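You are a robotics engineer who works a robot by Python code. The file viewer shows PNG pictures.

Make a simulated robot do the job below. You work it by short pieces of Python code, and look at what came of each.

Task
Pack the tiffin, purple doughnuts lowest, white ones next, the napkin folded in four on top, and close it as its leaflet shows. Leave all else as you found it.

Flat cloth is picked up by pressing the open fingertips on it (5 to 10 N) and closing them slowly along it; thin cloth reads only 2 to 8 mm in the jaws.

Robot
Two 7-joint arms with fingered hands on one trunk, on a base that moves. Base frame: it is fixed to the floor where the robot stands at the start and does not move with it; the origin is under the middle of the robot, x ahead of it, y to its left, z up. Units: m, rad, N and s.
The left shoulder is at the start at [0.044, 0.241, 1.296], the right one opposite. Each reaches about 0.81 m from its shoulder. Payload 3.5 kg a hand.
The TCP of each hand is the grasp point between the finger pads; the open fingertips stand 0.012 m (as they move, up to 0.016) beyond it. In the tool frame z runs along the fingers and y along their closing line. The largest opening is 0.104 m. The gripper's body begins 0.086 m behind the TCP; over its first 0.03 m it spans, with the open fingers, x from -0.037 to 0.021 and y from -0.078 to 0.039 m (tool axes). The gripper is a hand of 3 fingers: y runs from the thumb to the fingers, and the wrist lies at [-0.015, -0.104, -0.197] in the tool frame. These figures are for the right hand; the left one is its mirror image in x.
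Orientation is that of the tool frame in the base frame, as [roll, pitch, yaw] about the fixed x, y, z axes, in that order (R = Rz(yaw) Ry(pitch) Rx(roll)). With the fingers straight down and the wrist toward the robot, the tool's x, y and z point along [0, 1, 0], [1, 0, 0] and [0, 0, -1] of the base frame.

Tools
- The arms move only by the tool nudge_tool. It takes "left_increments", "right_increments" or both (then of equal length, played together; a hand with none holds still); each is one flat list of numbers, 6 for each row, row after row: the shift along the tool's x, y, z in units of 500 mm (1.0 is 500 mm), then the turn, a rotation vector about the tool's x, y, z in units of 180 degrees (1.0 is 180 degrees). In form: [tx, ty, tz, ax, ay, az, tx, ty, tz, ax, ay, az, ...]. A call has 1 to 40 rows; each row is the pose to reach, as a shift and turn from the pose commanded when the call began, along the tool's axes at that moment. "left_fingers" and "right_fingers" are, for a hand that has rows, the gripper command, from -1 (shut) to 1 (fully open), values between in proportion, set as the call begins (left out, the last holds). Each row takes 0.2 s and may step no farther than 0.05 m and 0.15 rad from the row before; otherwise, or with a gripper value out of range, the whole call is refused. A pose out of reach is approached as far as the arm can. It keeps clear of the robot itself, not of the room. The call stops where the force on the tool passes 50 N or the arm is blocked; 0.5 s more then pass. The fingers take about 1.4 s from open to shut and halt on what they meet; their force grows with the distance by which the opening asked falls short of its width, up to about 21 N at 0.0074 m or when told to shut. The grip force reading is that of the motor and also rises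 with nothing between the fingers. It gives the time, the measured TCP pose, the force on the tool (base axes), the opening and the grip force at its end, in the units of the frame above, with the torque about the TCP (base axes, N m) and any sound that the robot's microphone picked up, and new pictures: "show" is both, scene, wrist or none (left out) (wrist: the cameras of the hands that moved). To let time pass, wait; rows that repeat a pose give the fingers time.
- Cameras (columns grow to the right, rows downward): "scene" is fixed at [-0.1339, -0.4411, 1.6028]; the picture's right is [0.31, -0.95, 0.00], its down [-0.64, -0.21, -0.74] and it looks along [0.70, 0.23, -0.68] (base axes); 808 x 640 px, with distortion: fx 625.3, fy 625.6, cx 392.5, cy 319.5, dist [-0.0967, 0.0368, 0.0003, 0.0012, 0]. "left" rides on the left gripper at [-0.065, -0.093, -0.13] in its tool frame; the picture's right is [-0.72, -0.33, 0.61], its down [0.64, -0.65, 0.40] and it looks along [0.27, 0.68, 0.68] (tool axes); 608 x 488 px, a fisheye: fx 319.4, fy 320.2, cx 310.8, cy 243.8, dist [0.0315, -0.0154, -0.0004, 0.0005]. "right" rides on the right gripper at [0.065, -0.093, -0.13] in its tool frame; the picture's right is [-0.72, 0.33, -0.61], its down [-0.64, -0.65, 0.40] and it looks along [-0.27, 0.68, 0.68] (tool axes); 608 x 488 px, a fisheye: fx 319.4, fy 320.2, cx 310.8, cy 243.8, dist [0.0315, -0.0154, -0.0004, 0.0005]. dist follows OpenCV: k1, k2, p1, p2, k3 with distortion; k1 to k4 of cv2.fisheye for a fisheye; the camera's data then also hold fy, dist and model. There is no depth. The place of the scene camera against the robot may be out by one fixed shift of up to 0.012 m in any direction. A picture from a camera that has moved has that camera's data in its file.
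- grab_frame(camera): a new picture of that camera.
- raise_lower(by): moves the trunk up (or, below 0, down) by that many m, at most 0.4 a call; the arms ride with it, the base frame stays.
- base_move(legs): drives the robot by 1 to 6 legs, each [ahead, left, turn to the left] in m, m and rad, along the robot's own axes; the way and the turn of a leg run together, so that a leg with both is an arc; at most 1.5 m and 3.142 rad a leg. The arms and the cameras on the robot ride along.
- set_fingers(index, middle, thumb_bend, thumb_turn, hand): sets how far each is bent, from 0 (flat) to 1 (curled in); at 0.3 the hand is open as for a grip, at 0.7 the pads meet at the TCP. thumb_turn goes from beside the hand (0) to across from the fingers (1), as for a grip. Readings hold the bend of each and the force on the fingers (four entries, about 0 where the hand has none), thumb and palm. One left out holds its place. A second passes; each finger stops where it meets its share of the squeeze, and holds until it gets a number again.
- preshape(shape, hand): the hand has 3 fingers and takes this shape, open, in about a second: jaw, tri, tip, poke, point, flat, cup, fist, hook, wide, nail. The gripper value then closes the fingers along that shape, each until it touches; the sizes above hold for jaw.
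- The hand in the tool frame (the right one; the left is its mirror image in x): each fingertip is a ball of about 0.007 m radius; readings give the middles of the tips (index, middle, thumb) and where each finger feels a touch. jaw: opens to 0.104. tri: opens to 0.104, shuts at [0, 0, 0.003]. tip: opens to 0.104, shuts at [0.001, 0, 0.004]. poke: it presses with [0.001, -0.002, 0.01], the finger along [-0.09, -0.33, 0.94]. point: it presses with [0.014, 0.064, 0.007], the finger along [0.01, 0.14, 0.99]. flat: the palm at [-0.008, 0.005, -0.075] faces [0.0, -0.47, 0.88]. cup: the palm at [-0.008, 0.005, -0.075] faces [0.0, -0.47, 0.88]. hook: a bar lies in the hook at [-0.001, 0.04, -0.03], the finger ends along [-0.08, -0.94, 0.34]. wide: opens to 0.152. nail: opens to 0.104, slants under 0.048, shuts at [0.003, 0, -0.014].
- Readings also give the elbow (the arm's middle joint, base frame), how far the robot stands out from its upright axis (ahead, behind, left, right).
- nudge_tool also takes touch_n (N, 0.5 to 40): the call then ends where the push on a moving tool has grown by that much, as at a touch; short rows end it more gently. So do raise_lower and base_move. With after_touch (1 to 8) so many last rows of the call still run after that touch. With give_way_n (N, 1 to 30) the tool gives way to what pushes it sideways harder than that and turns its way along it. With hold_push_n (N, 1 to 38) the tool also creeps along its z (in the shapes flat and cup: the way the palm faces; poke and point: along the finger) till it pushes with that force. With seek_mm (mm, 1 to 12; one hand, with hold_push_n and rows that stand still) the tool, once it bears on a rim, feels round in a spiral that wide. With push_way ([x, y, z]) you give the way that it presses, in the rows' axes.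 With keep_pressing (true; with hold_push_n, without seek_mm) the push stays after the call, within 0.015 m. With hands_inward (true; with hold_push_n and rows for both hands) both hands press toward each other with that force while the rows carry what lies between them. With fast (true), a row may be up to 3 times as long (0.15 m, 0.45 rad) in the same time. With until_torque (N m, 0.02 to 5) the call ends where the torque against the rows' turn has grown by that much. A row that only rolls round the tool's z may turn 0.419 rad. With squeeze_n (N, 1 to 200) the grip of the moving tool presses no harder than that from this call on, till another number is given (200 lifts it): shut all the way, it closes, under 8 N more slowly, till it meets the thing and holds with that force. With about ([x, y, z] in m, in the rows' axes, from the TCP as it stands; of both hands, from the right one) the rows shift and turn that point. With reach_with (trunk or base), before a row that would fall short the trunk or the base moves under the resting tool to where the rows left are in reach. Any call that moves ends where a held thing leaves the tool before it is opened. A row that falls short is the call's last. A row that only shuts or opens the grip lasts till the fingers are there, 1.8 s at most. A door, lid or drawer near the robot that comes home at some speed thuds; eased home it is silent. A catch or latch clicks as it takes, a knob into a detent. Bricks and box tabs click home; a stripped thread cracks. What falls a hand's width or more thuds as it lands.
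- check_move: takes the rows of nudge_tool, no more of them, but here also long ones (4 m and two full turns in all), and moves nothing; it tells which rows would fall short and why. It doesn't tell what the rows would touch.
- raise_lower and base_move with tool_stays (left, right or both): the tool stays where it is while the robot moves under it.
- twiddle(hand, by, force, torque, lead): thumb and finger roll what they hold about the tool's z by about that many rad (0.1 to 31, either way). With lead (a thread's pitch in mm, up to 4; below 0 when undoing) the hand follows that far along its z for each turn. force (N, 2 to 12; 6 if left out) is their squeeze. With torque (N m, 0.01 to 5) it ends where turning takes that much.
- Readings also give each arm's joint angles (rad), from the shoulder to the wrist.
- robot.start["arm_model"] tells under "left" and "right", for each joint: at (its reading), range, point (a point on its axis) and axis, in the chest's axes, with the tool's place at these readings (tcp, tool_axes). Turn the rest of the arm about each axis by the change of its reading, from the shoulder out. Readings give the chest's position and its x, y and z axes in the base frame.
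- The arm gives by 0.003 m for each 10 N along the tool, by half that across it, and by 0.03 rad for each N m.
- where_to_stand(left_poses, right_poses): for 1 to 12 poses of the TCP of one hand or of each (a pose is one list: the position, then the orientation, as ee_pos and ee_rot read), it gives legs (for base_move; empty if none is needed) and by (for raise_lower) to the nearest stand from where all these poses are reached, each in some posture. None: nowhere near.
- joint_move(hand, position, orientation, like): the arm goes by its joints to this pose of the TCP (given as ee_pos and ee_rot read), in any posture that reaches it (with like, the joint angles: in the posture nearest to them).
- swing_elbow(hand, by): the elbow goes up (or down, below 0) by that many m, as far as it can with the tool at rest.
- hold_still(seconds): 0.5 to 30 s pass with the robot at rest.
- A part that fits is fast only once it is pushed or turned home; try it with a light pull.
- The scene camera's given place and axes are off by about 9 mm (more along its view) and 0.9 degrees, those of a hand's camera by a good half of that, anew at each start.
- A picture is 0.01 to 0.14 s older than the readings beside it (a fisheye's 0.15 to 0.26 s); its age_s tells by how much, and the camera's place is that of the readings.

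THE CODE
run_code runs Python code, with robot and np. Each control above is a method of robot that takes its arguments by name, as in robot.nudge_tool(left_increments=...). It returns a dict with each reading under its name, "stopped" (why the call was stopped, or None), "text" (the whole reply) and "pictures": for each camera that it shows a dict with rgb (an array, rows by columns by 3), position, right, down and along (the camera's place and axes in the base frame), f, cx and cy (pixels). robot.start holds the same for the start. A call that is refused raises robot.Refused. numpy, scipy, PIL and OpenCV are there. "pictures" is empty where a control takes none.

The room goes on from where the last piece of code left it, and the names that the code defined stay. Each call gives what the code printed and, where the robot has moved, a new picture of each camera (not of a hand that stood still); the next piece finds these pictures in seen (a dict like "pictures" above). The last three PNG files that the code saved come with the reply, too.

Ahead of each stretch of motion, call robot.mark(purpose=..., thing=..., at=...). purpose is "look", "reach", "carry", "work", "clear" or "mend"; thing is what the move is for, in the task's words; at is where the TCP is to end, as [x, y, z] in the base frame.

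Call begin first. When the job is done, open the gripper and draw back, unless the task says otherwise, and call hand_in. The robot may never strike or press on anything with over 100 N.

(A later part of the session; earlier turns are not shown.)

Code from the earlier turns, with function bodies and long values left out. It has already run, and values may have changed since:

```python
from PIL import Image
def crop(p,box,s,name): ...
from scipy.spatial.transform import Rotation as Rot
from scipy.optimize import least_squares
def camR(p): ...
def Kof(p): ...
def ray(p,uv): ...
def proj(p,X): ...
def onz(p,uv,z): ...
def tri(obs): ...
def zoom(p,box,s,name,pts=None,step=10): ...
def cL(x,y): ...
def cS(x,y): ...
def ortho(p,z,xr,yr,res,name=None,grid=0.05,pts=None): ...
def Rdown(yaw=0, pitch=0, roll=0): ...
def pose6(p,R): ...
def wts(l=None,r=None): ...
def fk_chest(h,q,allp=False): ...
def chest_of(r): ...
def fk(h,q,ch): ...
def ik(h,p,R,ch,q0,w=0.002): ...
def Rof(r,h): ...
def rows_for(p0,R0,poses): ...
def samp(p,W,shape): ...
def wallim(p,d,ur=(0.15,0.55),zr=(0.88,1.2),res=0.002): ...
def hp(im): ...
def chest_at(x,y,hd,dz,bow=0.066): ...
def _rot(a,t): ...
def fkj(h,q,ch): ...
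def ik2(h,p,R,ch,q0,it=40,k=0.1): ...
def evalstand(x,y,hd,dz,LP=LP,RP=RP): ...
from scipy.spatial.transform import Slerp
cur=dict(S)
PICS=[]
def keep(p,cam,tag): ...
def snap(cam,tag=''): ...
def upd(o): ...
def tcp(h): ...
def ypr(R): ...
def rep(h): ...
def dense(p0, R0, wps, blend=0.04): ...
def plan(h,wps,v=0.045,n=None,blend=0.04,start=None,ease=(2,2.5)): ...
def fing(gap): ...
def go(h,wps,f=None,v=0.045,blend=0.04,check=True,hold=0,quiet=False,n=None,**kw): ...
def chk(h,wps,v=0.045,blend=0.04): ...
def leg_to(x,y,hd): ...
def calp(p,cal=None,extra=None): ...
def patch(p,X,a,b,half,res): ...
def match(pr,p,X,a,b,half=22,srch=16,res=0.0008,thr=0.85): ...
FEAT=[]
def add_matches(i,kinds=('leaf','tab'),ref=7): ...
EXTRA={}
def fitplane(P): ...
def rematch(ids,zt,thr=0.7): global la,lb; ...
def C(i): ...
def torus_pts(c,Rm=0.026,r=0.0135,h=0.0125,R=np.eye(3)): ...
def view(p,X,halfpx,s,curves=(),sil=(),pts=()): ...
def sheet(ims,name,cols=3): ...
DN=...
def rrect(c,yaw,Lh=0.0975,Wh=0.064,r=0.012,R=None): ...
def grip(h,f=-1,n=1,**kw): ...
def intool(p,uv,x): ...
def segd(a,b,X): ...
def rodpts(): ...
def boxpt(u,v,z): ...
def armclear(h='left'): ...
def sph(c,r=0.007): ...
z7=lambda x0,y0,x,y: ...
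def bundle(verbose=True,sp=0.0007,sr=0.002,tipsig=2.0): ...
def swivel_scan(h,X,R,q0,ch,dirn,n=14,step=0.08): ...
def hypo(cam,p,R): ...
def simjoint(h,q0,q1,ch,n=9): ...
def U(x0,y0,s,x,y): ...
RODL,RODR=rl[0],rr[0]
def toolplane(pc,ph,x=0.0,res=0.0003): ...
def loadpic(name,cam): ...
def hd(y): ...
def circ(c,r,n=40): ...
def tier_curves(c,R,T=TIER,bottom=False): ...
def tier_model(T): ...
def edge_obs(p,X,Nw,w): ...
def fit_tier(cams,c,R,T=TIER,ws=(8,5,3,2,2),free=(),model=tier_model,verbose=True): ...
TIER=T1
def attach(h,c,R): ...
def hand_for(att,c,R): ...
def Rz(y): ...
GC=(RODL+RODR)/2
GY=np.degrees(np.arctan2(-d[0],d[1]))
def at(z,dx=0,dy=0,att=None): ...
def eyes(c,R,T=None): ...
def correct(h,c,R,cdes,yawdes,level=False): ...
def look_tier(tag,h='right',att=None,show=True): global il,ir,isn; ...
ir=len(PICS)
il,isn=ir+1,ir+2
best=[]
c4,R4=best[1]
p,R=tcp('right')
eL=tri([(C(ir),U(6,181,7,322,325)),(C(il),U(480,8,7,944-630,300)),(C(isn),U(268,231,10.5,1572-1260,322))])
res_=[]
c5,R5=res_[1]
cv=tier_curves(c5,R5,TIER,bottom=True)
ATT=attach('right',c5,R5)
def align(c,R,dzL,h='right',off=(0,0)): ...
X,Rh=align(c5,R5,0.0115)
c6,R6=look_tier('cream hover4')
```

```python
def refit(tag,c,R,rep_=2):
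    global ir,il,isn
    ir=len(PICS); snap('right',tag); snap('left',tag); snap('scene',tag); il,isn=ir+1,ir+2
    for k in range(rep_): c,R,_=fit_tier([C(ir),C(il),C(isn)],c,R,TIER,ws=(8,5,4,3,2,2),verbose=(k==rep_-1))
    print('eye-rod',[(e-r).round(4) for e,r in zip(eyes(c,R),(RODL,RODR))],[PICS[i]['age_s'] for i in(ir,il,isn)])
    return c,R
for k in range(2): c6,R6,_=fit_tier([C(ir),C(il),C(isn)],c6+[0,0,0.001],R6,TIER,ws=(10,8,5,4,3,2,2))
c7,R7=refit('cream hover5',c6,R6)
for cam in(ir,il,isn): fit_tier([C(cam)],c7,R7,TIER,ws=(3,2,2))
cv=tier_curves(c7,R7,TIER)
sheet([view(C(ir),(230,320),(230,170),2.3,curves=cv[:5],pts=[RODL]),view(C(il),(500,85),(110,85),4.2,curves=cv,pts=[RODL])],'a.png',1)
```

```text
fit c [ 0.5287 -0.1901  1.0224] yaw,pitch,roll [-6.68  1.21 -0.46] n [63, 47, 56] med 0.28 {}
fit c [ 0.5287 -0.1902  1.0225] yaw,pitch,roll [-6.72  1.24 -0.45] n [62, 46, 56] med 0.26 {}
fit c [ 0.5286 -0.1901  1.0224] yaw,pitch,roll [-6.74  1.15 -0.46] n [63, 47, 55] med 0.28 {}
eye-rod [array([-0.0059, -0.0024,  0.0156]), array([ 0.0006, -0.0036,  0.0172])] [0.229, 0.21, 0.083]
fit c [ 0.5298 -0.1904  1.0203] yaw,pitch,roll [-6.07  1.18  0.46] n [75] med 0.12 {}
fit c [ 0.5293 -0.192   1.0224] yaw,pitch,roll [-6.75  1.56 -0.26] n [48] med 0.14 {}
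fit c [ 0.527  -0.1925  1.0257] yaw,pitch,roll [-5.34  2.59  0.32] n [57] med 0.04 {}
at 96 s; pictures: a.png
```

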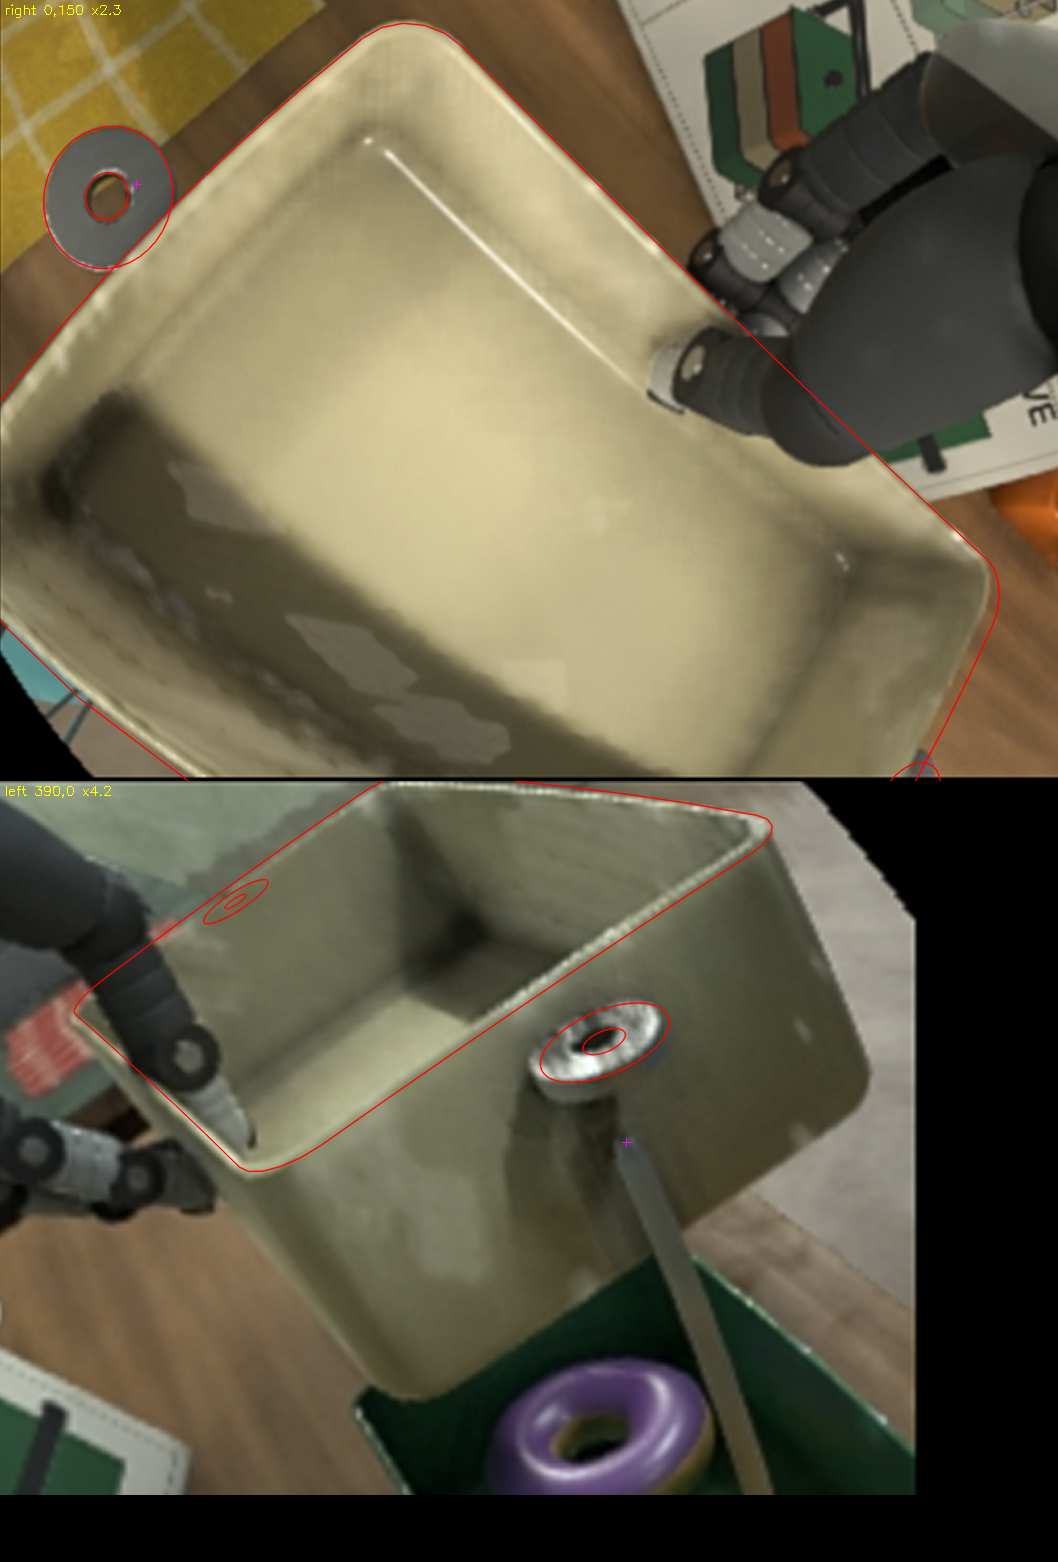

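```python
def localize(i,kinds=('leaf','tab'),verbose=True,sp=0.001,sr=0.003):
    if PICS[i]['cam']=='scene': return
    pr=C(7); p=calp(PICS[i]); Xs=[];Us=[]
    for f in FEAT:
        if f['k'] not in kinds or 'Xb' not in f or len(f['obs'])<3: continue
        u=match(pr,p,f['Xb'],f['a'],f['b'],srch=10,thr=0.72)
        if u is not None: Xs.append(f['Xb']);Us.append(u)
    if len(Xs)<6: print('localize',i,'few',len(Xs)); return
    Xs=np.array(Xs);Us=np.array(Us); pri=np.array([sp]*3+[sr]*3)
    x=np.zeros(6); w=np.ones(len(Xs))
    for it in range(4):
        s=least_squares(lambda x:np.r_[((proj(calp(PICS[i],None,x),Xs)-Us)*w[:,None]).ravel()/0.5,x/pri],x,x_scale=pri); x=s.x
        e=np.linalg.norm(proj(calp(PICS[i],None,x),Xs)-Us,axis=1); w=1/np.sqrt(1+(e/0.4)**2)
    EXTRA[i]=x
    if verbose: print('localize',i,PICS[i]['cam'],len(Xs),'med %.2f'%np.median(e),x)
localize(ir); localize(il); localize(35)
for k in range(2): c7,R7,_=fit_tier([C(ir),C(il),C(isn)],c7,R7,TIER,ws=(8,5,4,3,2,2))
print('eye-rod',[(e-r).round(4) for e,r in zip(eyes(c7,R7),(RODL,RODR))])
for cam in(ir,il): fit_tier([C(cam)],c7,R7,TIER,ws=(3,2,2))
cv=tier_curves(c7,R7,TIER); e=eyes(c7,R7)
sheet([view(C(ir),e[0],(45,45),7,curves=cv,pts=[RODL]),view(C(il),e[0],(45,45),7,curves=cv,pts=[RODL]),view(C(isn),e[0],(30,30),10.5,curves=cv),view(C(ir),(400,440),(45,45),7,curves=cv),view(C(il),c7,(105,105),3,curves=cv),view(C(isn),c7,(90,90),3.5,curves=cv)],'a.png',3)
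```

```text
localize 65 right 80 med 0.16 [ 0.0012  0.0001  0.0011 -0.0019 -0.0012 -0.0033]
localize 66 left 100 med 0.14 [ 0.0007  0.0013 -0.0013  0.0028  0.0018  0.002 ]
localize 35 left 100 med 0.14 [ 0.001   0.0012 -0.0015  0.003   0.0018  0.0022]
fit c [ 0.5315 -0.1898  1.0213] yaw,pitch,roll [-6.32  1.77  0.04] n [76, 49, 55] med 0.25 {}
fit c [ 0.5315 -0.1898  1.0213] yaw,pitch,roll [-6.3   1.74  0.06] n [76, 49, 55] med 0.25 {}
eye-rod [array([-0.0039, -0.002 ,  0.0155]), array([ 0.0042, -0.0033,  0.015 ])]
fit c [ 0.5312 -0.19    1.0213] yaw,pitch,roll [-6.2   1.27  0.36] n [75] med 0.01 {}
fit c [ 0.5309 -0.1905  1.0212] yaw,pitch,roll [-6.6   1.62 -0.06] n [48] med 0.21 {}
at 96 s; pictures: a.png
```

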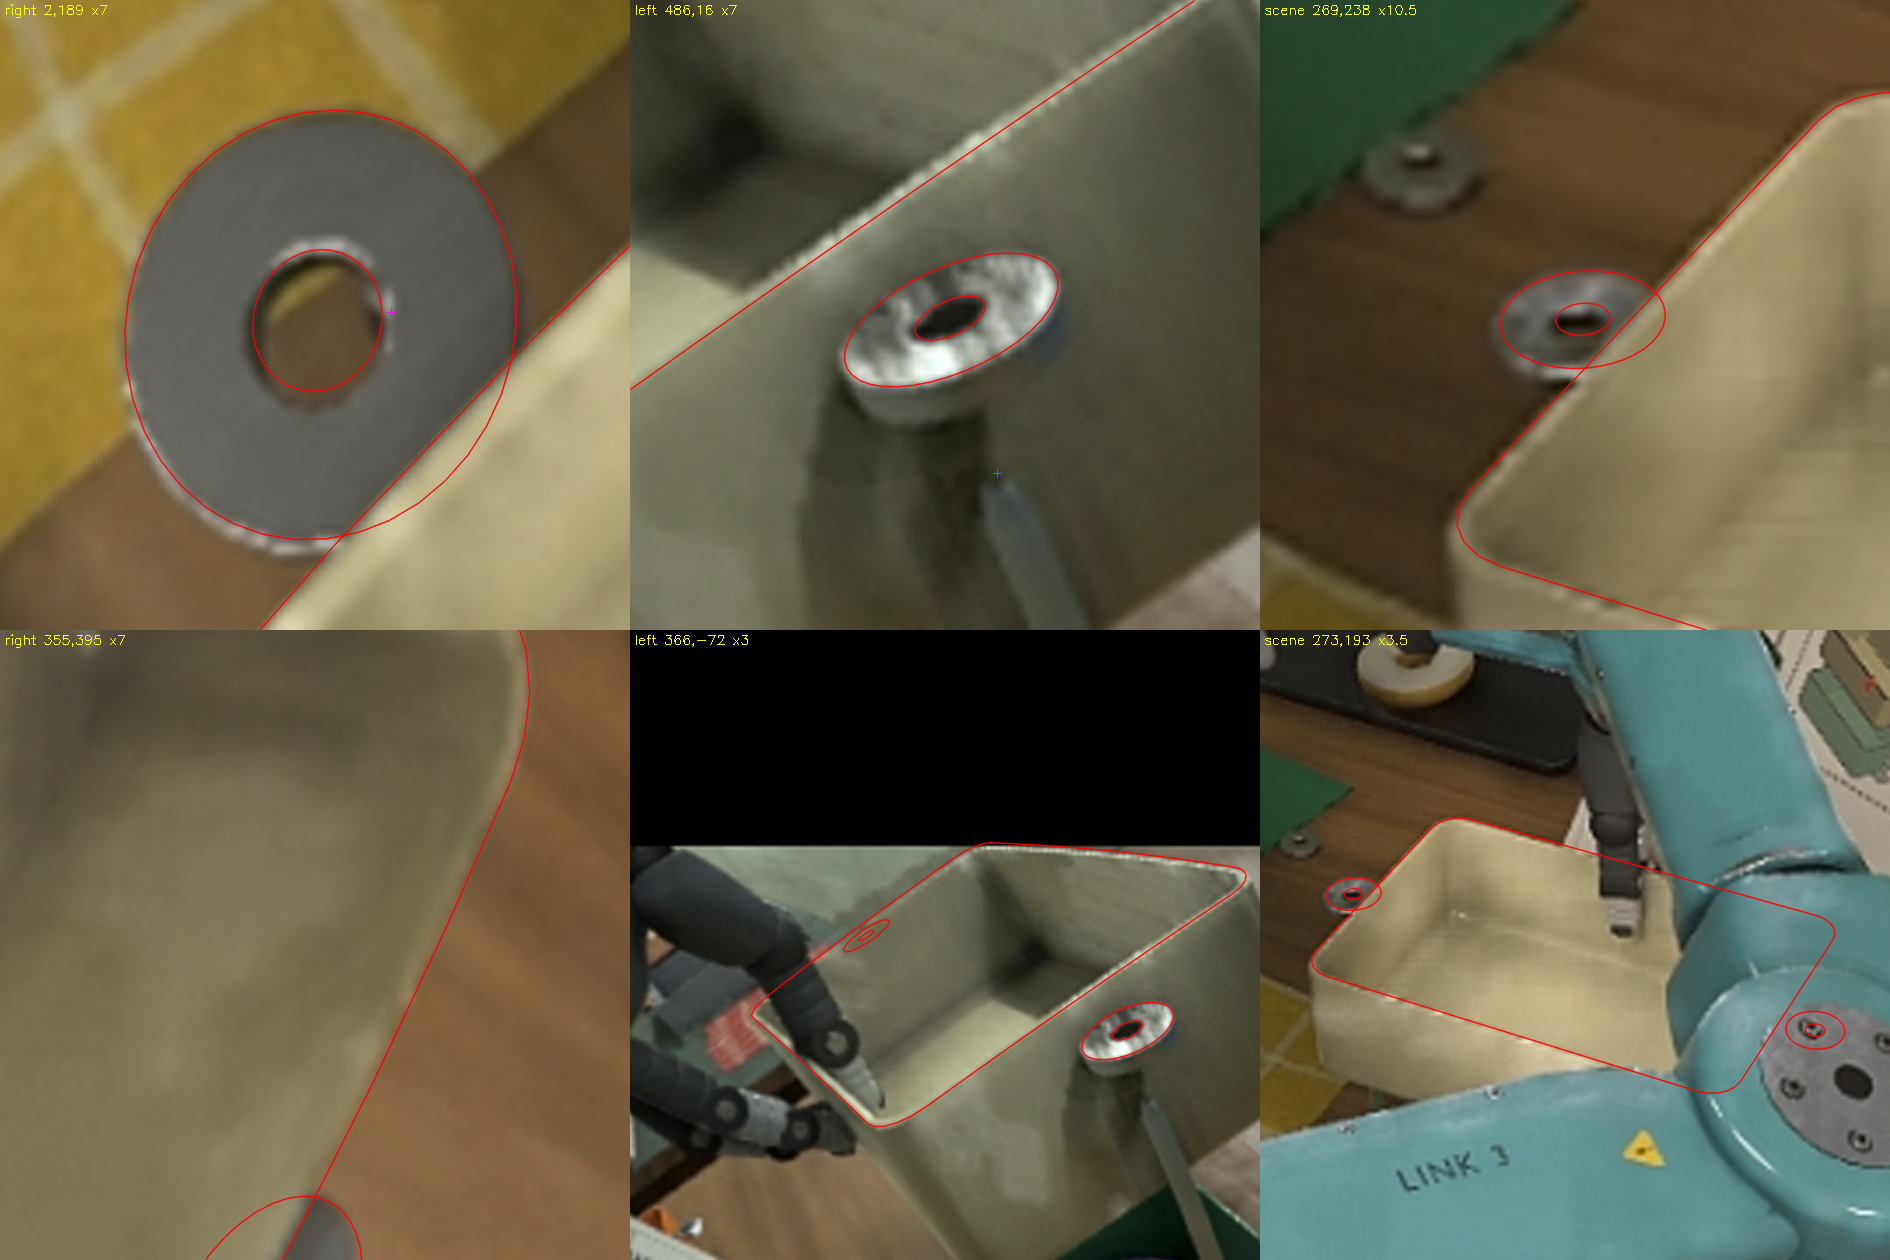

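```python
localize(33); localize(29)
rl=tri([(C(34),U(279,254,10,209,209)),(C(35),U(521,68,10,976-800,170)),(C(ir),U(2,189,7,380,305))]); print(rl)
rr=tri([(C(34),U(405,297,10,625-400,199)),(C(35),U(437,19,10,180,590-400)),(C(33),U(82,2,10,673-400,603-400))]); print(rr)
RODL,RODR=rl[0],rr[0]; d=RODL-RODR; GC=(RODL+RODR)/2; GY=np.degrees(np.arctan2(-d[0],d[1])); print(np.linalg.norm(d),GY,GC)
ATT=attach('right',c7,R7)
X,Rh=align(c7,R7,0.0135); Rh=Rz(-0.5)@Rh; p,R=tcp('right'); print(X-p,ypr(Rh))
ps=[((p+X)/2,Slerp([0,1],Rot.from_matrix([R,Rh]))(0.5).as_matrix()),(X,Rh)]+[(X-[0,0,z],Rh) for z in(0.002,0.006,0.010,0.014,0.018,0.022,0.026)]
upd(robot.nudge_tool(right_increments=rows_for(p,R,ps),touch_n=4)); rep('right'); print(cur['right_fingertips'])
c8,R8=look_tier('cream in')
```

```text
localize 33 right 51 med 0.11 [ 0.0001  0.0005 -0.0006 -0.0003  0.001   0.0018]
localize 29 left 101 med 0.12 [ 0.0007 -0.0006 -0.0006  0.0004  0.0001  0.0037]
(array([ 0.5474, -0.0775,  0.9973]), [[0.1, -0.2], [0.9, -0.1], [0.7, -0.1]])
(array([ 0.5151, -0.2954,  0.9976]), [[0.4, -0.2], [0.1, 0.1], [-1.0, -0.0]])
0.22026321187507425 -8.436189388997494 [ 0.5312 -0.1864  0.9975]
[-0.0003  0.0009 -0.0029] [ -4.59 -15.16  -0.06]
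right t=98.0 stop: None | p [ 0.5963 -0.1927  0.9683] ypr [ -4.86 -15.39   0.  ] F [0.2, 1.5, -2.8] M [-0.02, -0.1, 0.01] gap 0.0 grip 21.6 ff [12.8, 7.9, 0.0, 0.1, 19.9, 0.0] elbow [0.3044, -0.3431, 1.1336] q [ 1.4   0.08 -1.3   1.51  1.01 -1.5   0.69]
    ["right joints allow a turn about the tool's z of: [1.396, -1.396]"]
[[0.0036, 0.004, 0.0033], [-0.01, 0.0045, 0.0041], [0.0001, -0.009, 0.0022]]
fit c [ 0.5318 -0.1858  0.9928] yaw,pitch,roll [-8.78  1.01 -1.81] n [76, 61, 53] med 0.24 {}
eye-rod [array([ 0.0009,  0.0001, -0.0157]), array([-0.0002,  0.0006, -0.0091])]
at 98 s; pictures: scene, right, a.png
```

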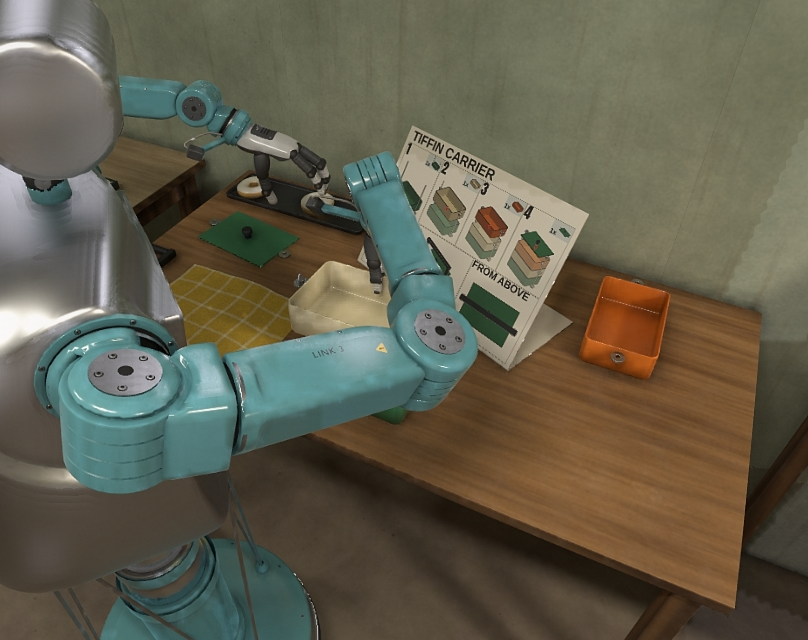

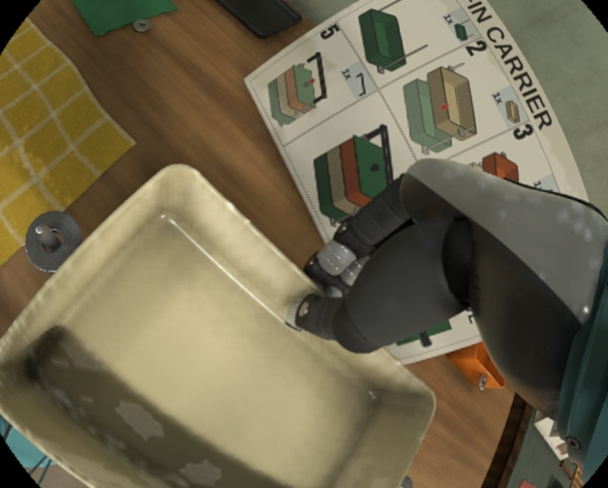

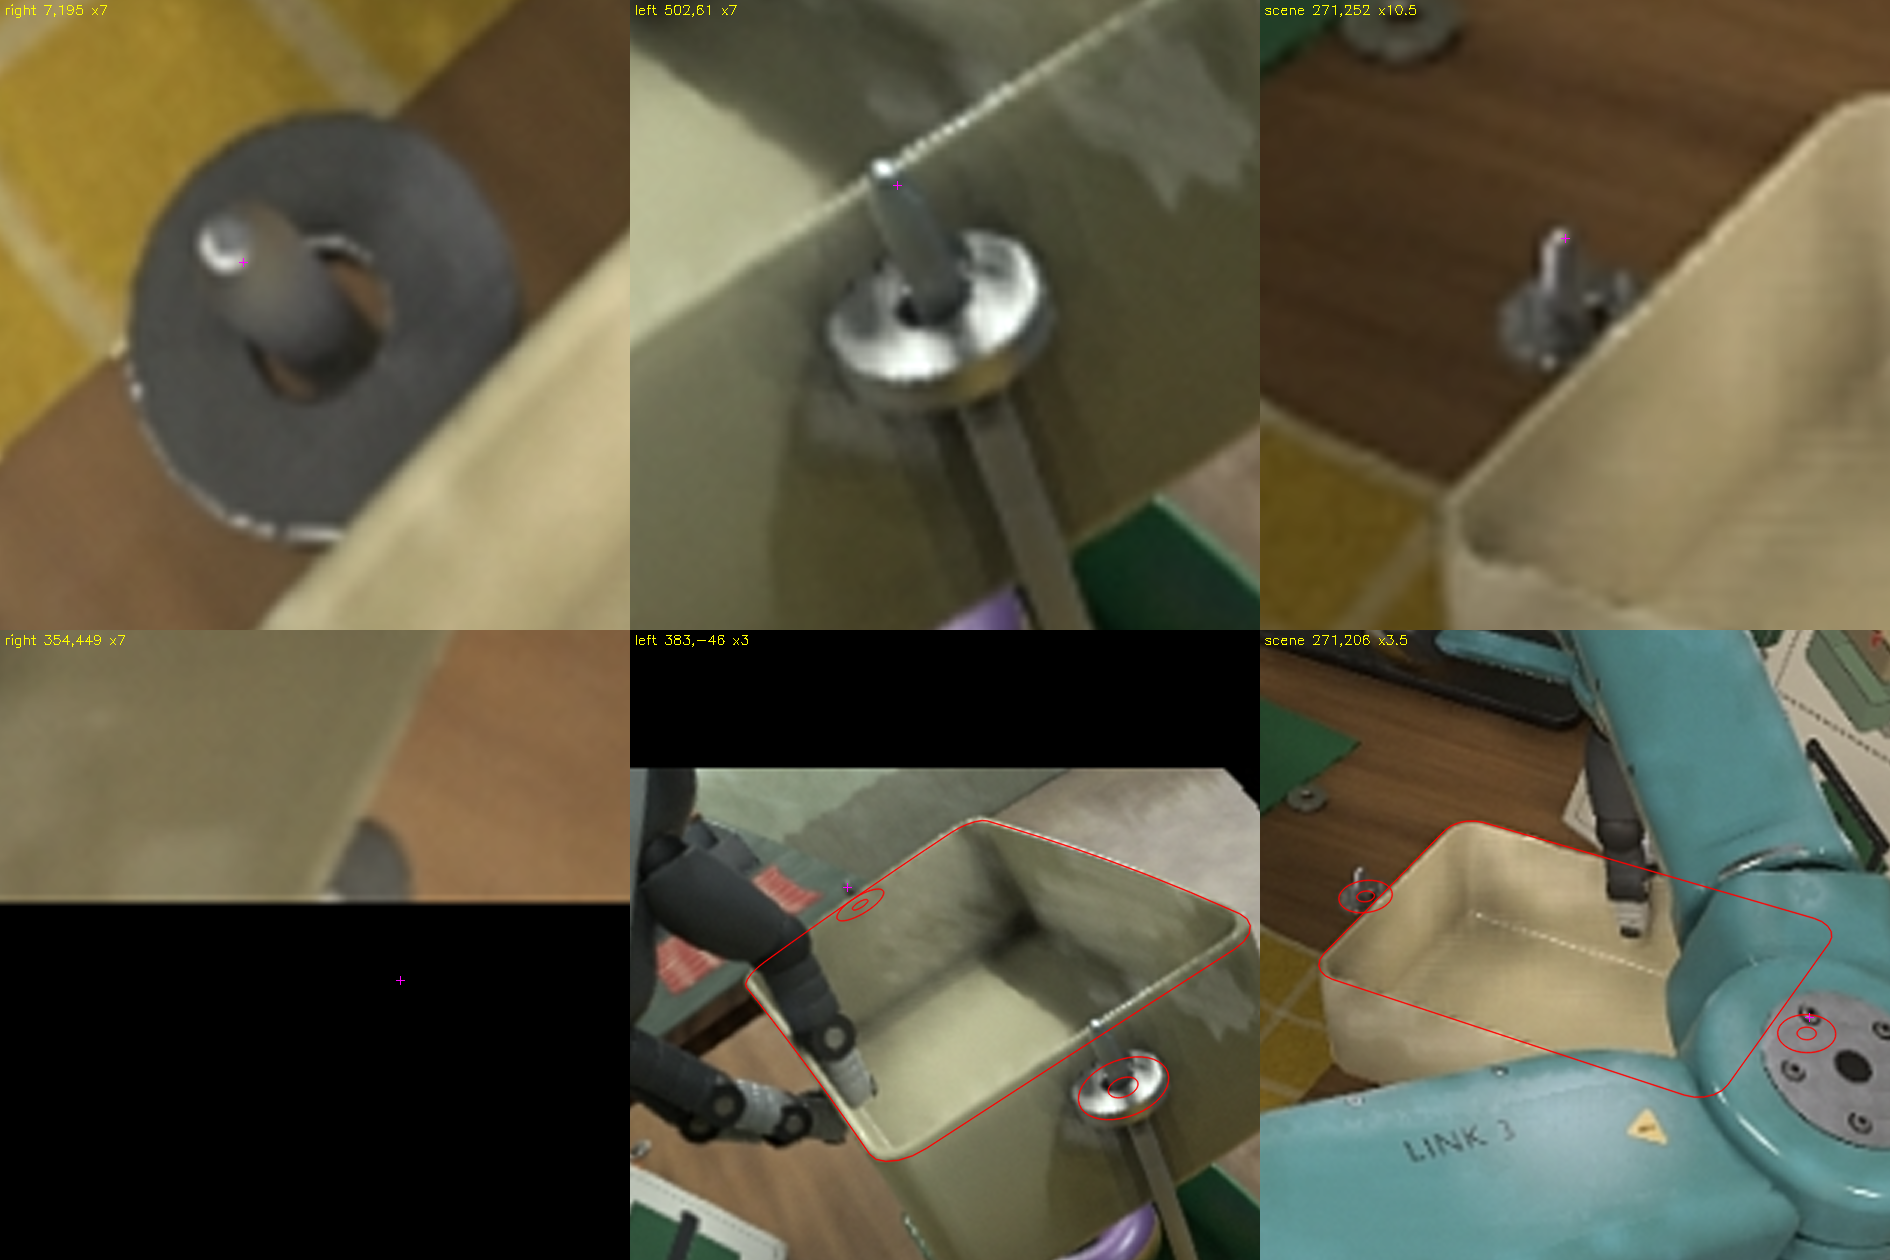

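```python
ATT=attach('right',c8,R8)
p,R=tcp('right')
go('right',[(p+[-0.0005,-0.0015,-0.06],R)],v=0.018,check=False,quiet=True)
p,R=tcp('right')
go('right',[(p+[0,0,-0.035],R)],v=0.005,touch_n=5,check=False); print(cur['right_fingertips'])
c9,R9=look_tier('cream down')
```

```text
right t=101.4 stop: stopped in row 6 (right hand): the force on the tool changed by as much as was asked; the commanded pose now lies on the row's line, as far along as the tool got | p [ 0.5952 -0.195   0.8932] ypr [ -4.86 -15.39   0.  ] F [1.0, 0.4, -0.5] M [-0.02, -0.1, 0.0] gap 0.0003 grip 20.3 ff [14.5, 7.9, 0.0, 0.0, 20.4, 0.1] elbow [0.2985, -0.3339, 1.0955] q [ 1.26  0.08 -1.37  1.45  0.9  -1.37  0.67]
    ["right joints allow a turn about the tool's z of: [1.396, -1.222]", "stopped in row 6 (right hand): the force on the tool changed by as much as was asked; the commanded pose now lies on the row's line, as far along as the tool got"]
[[0.0033, 0.0044, 0.0031], [-0.01, 0.0045, 0.0041], [-0.0007, -0.0089, 0.0016]]
fit c [ 0.53   -0.1893  0.917 ] yaw,pitch,roll [-9.4   0.27 -0.07] n [73, 64, 57] med 0.26 {}
eye-rod [array([ 0.0005, -0.0033, -0.0881]), array([-0.0031, -0.0025, -0.0881])]
at 101 s; pictures: scene, right, a.png
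```

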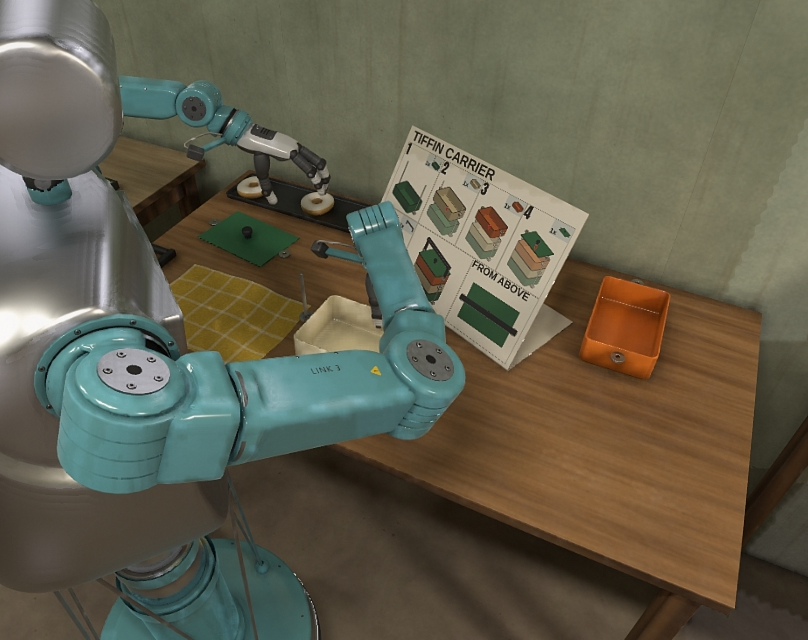

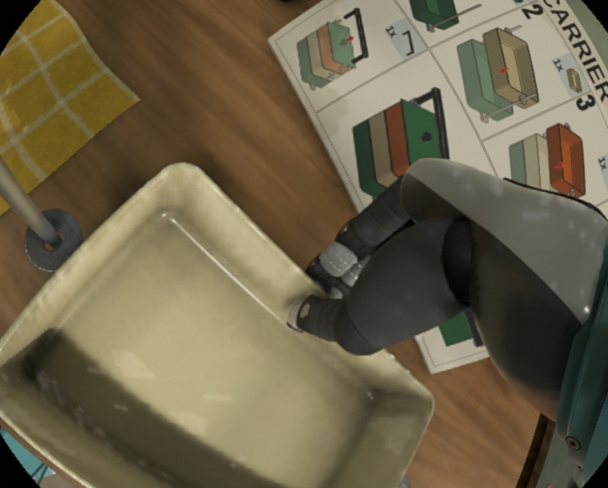

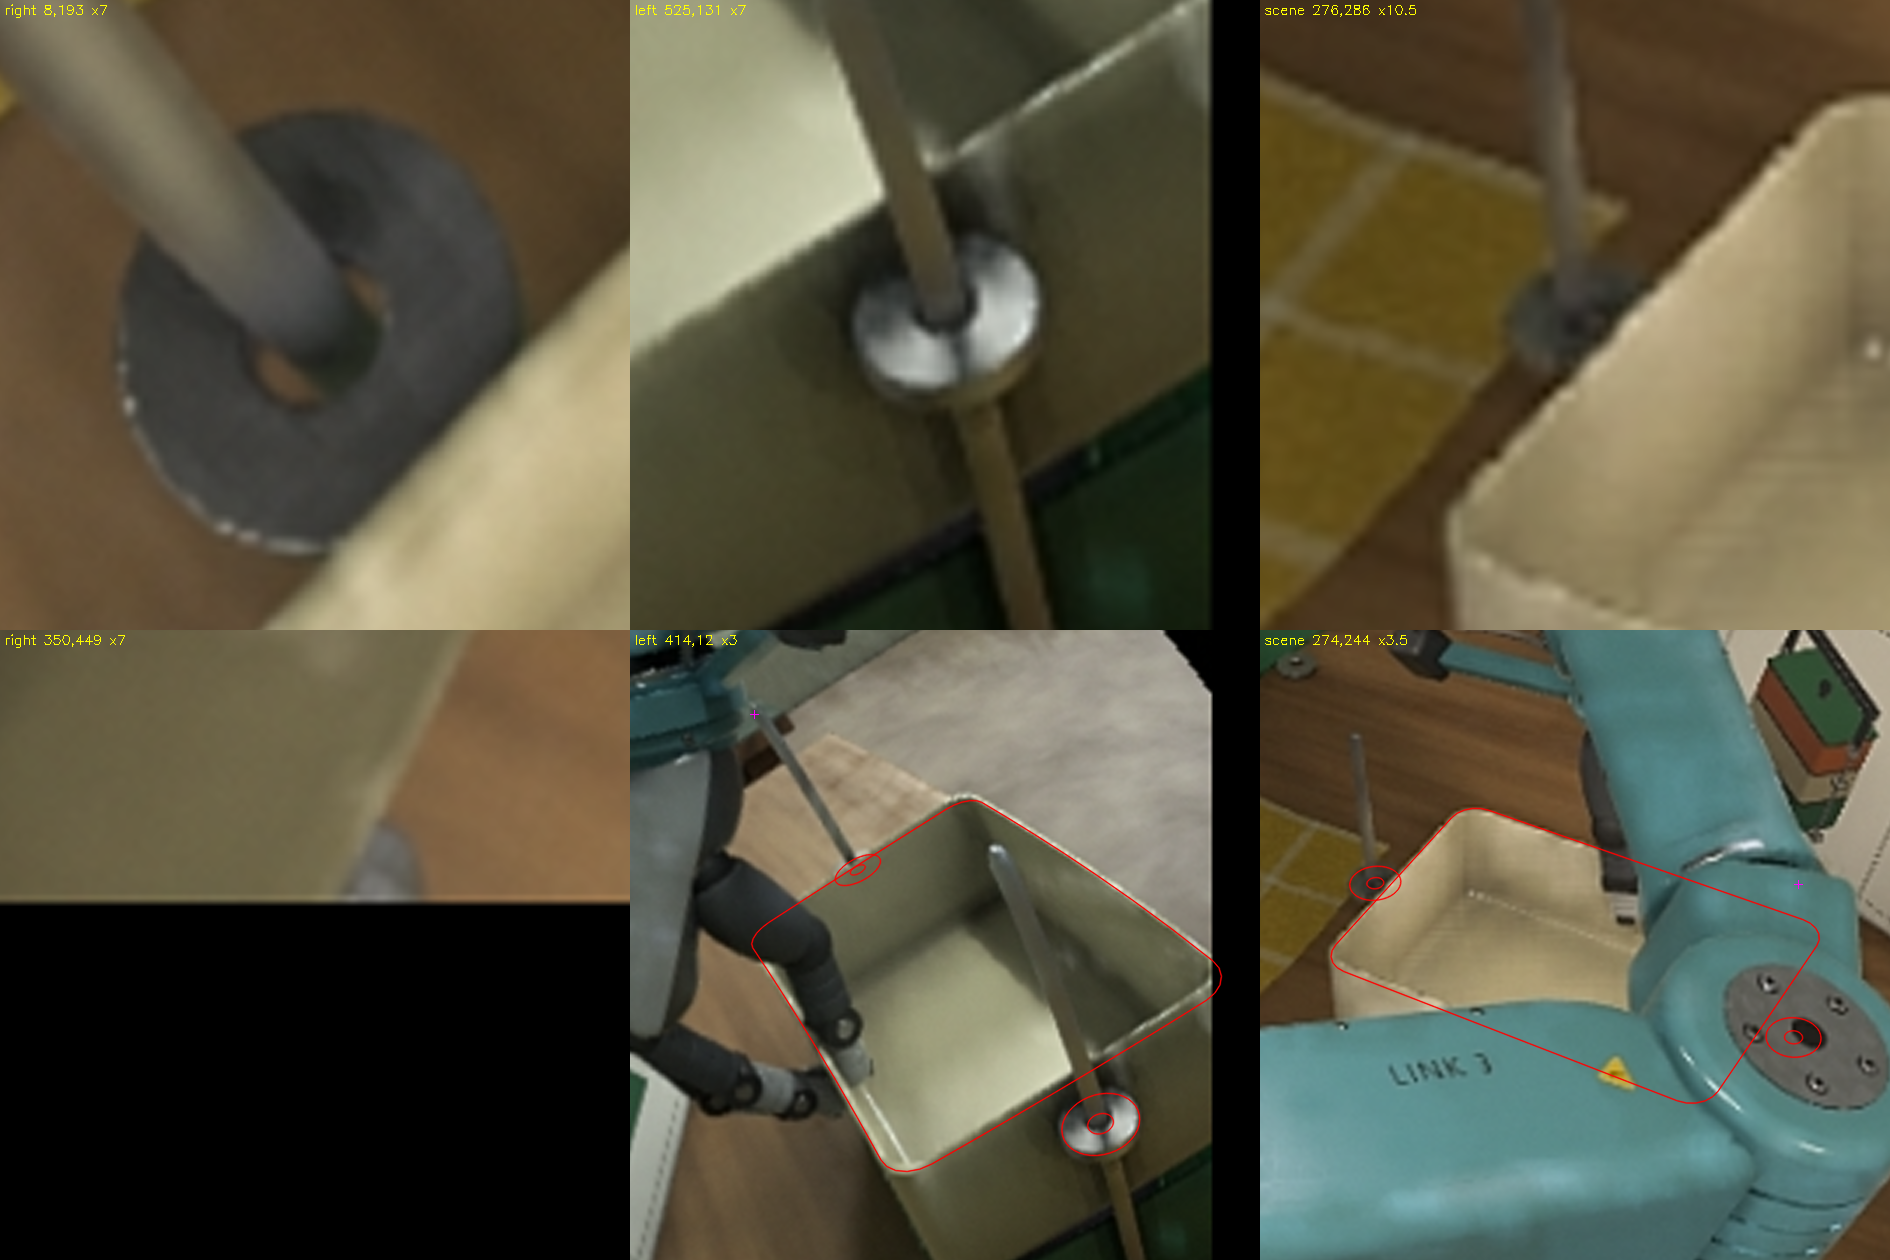

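```python
p,R=tcp('right')
o=upd(robot.nudge_tool(right_increments=[0.0]*6*4,hold_push_n=8,push_way=[float(x) for x in R.T@np.array([0,0,-1.])])); rep('right')
c9,R9=refit('cream pressed',c9,R9)
sheet([view(C(il),(555,200),(55,70),8)],'a.png')
```

```text
right t=102.3 stop: None | p [ 0.5953 -0.195   0.8927] ypr [ -4.93 -15.22  -0.06] F [0.9, 0.9, 5.9] M [-0.01, -0.12, -0.04] gap 0.0004 grip 20.7 ff [14.8, 8.6, 0.1, 0.0, 21.5, 0.0] elbow [0.2945, -0.3327, 1.0953] q [ 1.26  0.09 -1.37  1.45  0.9  -1.37  0.67]
    ["right joints allow a turn about the tool's z of: [1.396, -1.222]"]
fit c [ 0.5305 -0.1889  0.9172] yaw,pitch,roll [-9.34  0.53 -0.19] n [70, 91, 56] med 0.27 {}
eye-rod [array([ 0.0008, -0.0028, -0.0882]), array([-0.0026, -0.002 , -0.0878])] [0.229, 0.21, 0.05]
at 102 s; pictures: scene, a.png
```

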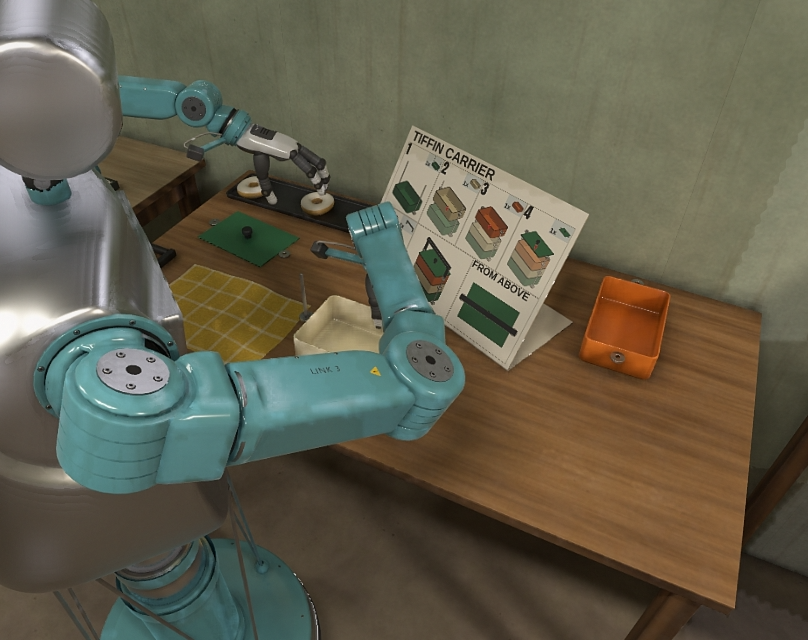

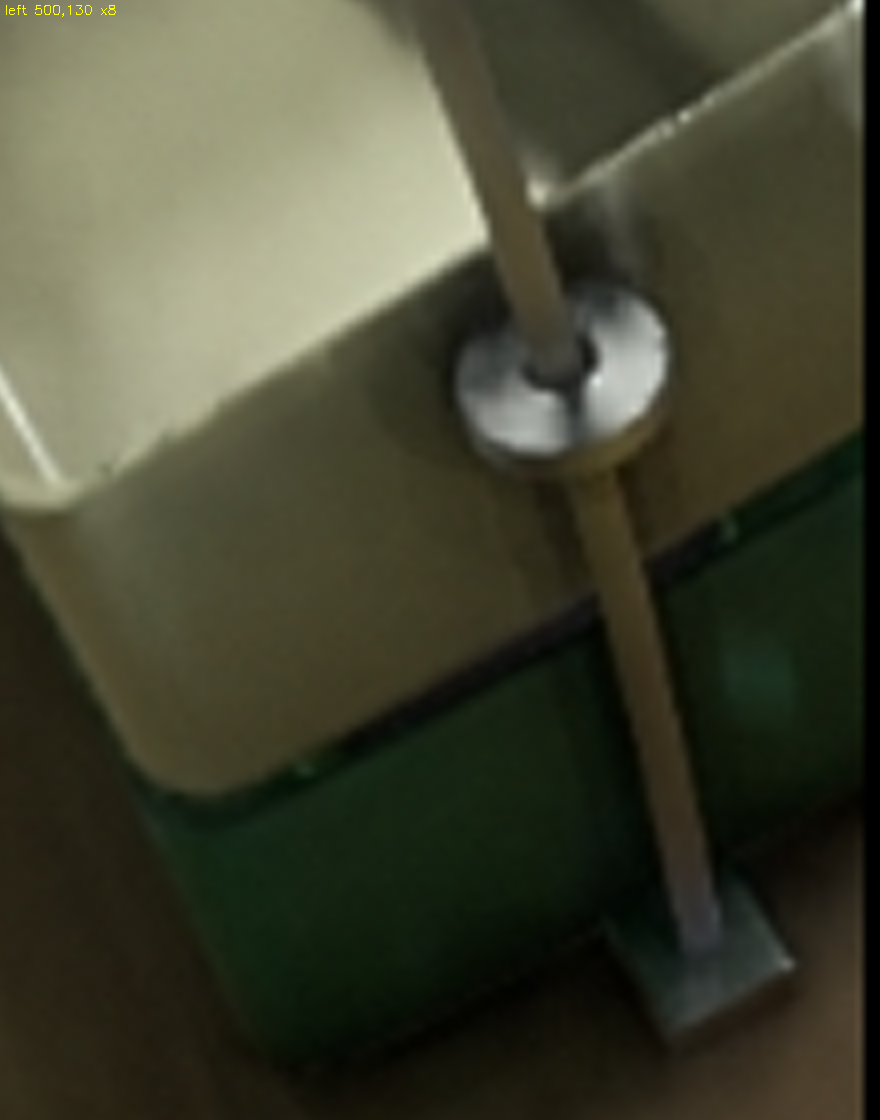

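```python
robot.mark(purpose='clear',thing='cream tier',at=[0.5,-0.47,1.04])
p,R=tcp('right')
go('right',[(p+[0,0,0.002],R)],f=-0.5,n=1,hold=2,check=False,quiet=True)
p,R=tcp('right')
go('right',[(p+[0,0,0.06],R,0.02),((0.575,-0.22,1.045),Rdown(0,-8),0.04),((0.50,-0.47,1.04),Rdown(20,0))],v=0.045)
snap('right','aside'); snap('left','aside'); snap('scene','aside'); ir,il,isn=len(PICS)-3,len(PICS)-2,len(PICS)-1
localize(ir); localize(il)
c9,R9,_=fit_tier([C(ir),C(il),C(isn)],c9,R9,TIER,ws=(5,4,3,2,2))
sheet([view(C(isn),c9-[0,0,0.03],(90,90),5.5),view(C(ir),c9-[0,0,0.03],(120,120),4)],'a.png',2)
```

```text
right t=106.4 stop: None | p [ 0.5    -0.4676  1.0418] ypr [19.84  0.02 -0.06] F [0.1, 0.4, -0.1] M [0.02, 0.0, 0.05] gap 0.0389 grip 0.1 ff [0.0, 0.1, 0.0, 0.0, 0.0, 0.0] elbow [0.1555, -0.4399, 1.1498] q [ 1.35  0.68 -0.9   1.36  1.52 -1.37 -0.52]
    ["right joints allow a turn about the tool's z of: [3.142, -0.873]"]
localize 77 right 117 med 0.12 [ 0.0003  0.0007 -0.0005 -0.0003 -0.0017 -0.0015]
localize 78 left 101 med 0.14 [ 0.0007  0.0013 -0.0013  0.0028  0.0017  0.0021]
fit c [ 0.5316 -0.1876  0.9143] yaw,pitch,roll [-9.05 -0.22  0.29] n [70, 67, 69] med 0.19 {}
at 106 s; pictures: scene, right, a.png
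```

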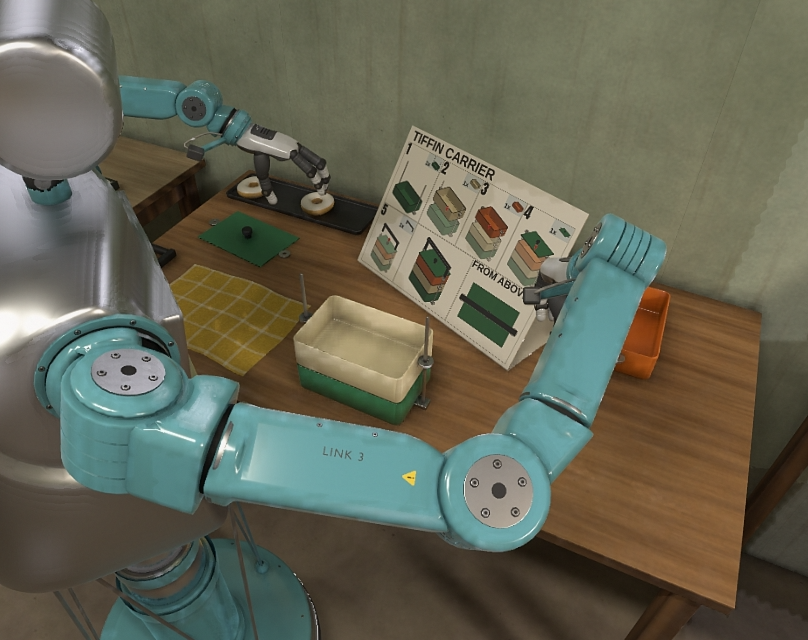

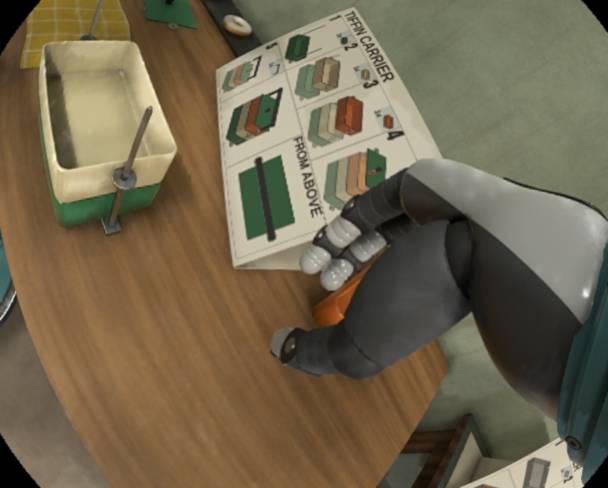

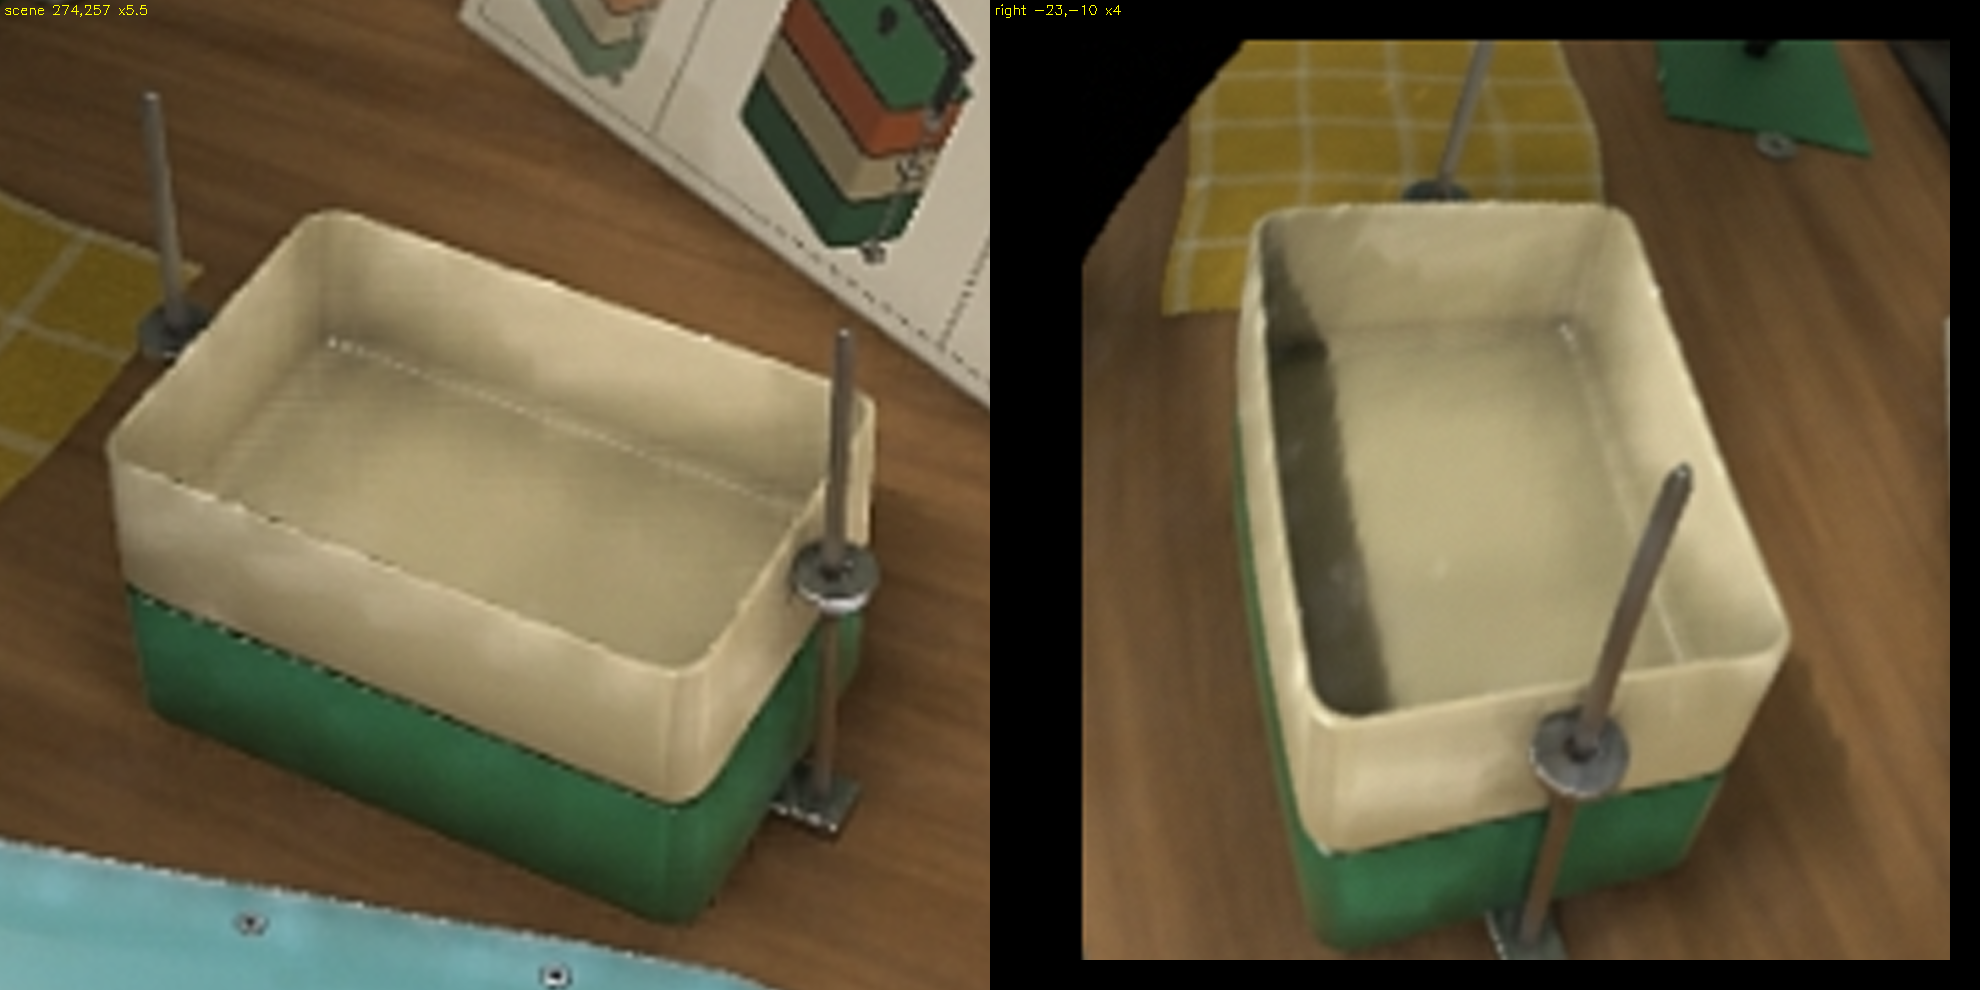

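```python
G=np.array([c9[0],c9[1],0.9143]); GY=-9.0
DN['w1']=np.array([1.0145,0.103,0.815]);DN['w2']=np.array([1.034,0.286,0.815])
tor=[torus_pts(DN[k]) for k in('w1','w2')]
sheet([view(C(16+0),(1.01,0.15,0.82),(85,45),7)[:1],view(C(28),(1.01,0.15,0.82),(85,45),7,sil=tor),view(C(isn),(1.01,0.15,0.82),(85,45),7,sil=tor)][1:],'a.png',1)
ims=[ortho(C(i),0.812,(0.93,1.12),(0.03,0.37),0.0004,grid=0.02,pts=list(DN.values())[1::2]) for i in(26,24,isn)]
Image.fromarray(np.vstack(ims)).save('b.png')
```

```text
at 106 s; pictures: a.png, b.png
```

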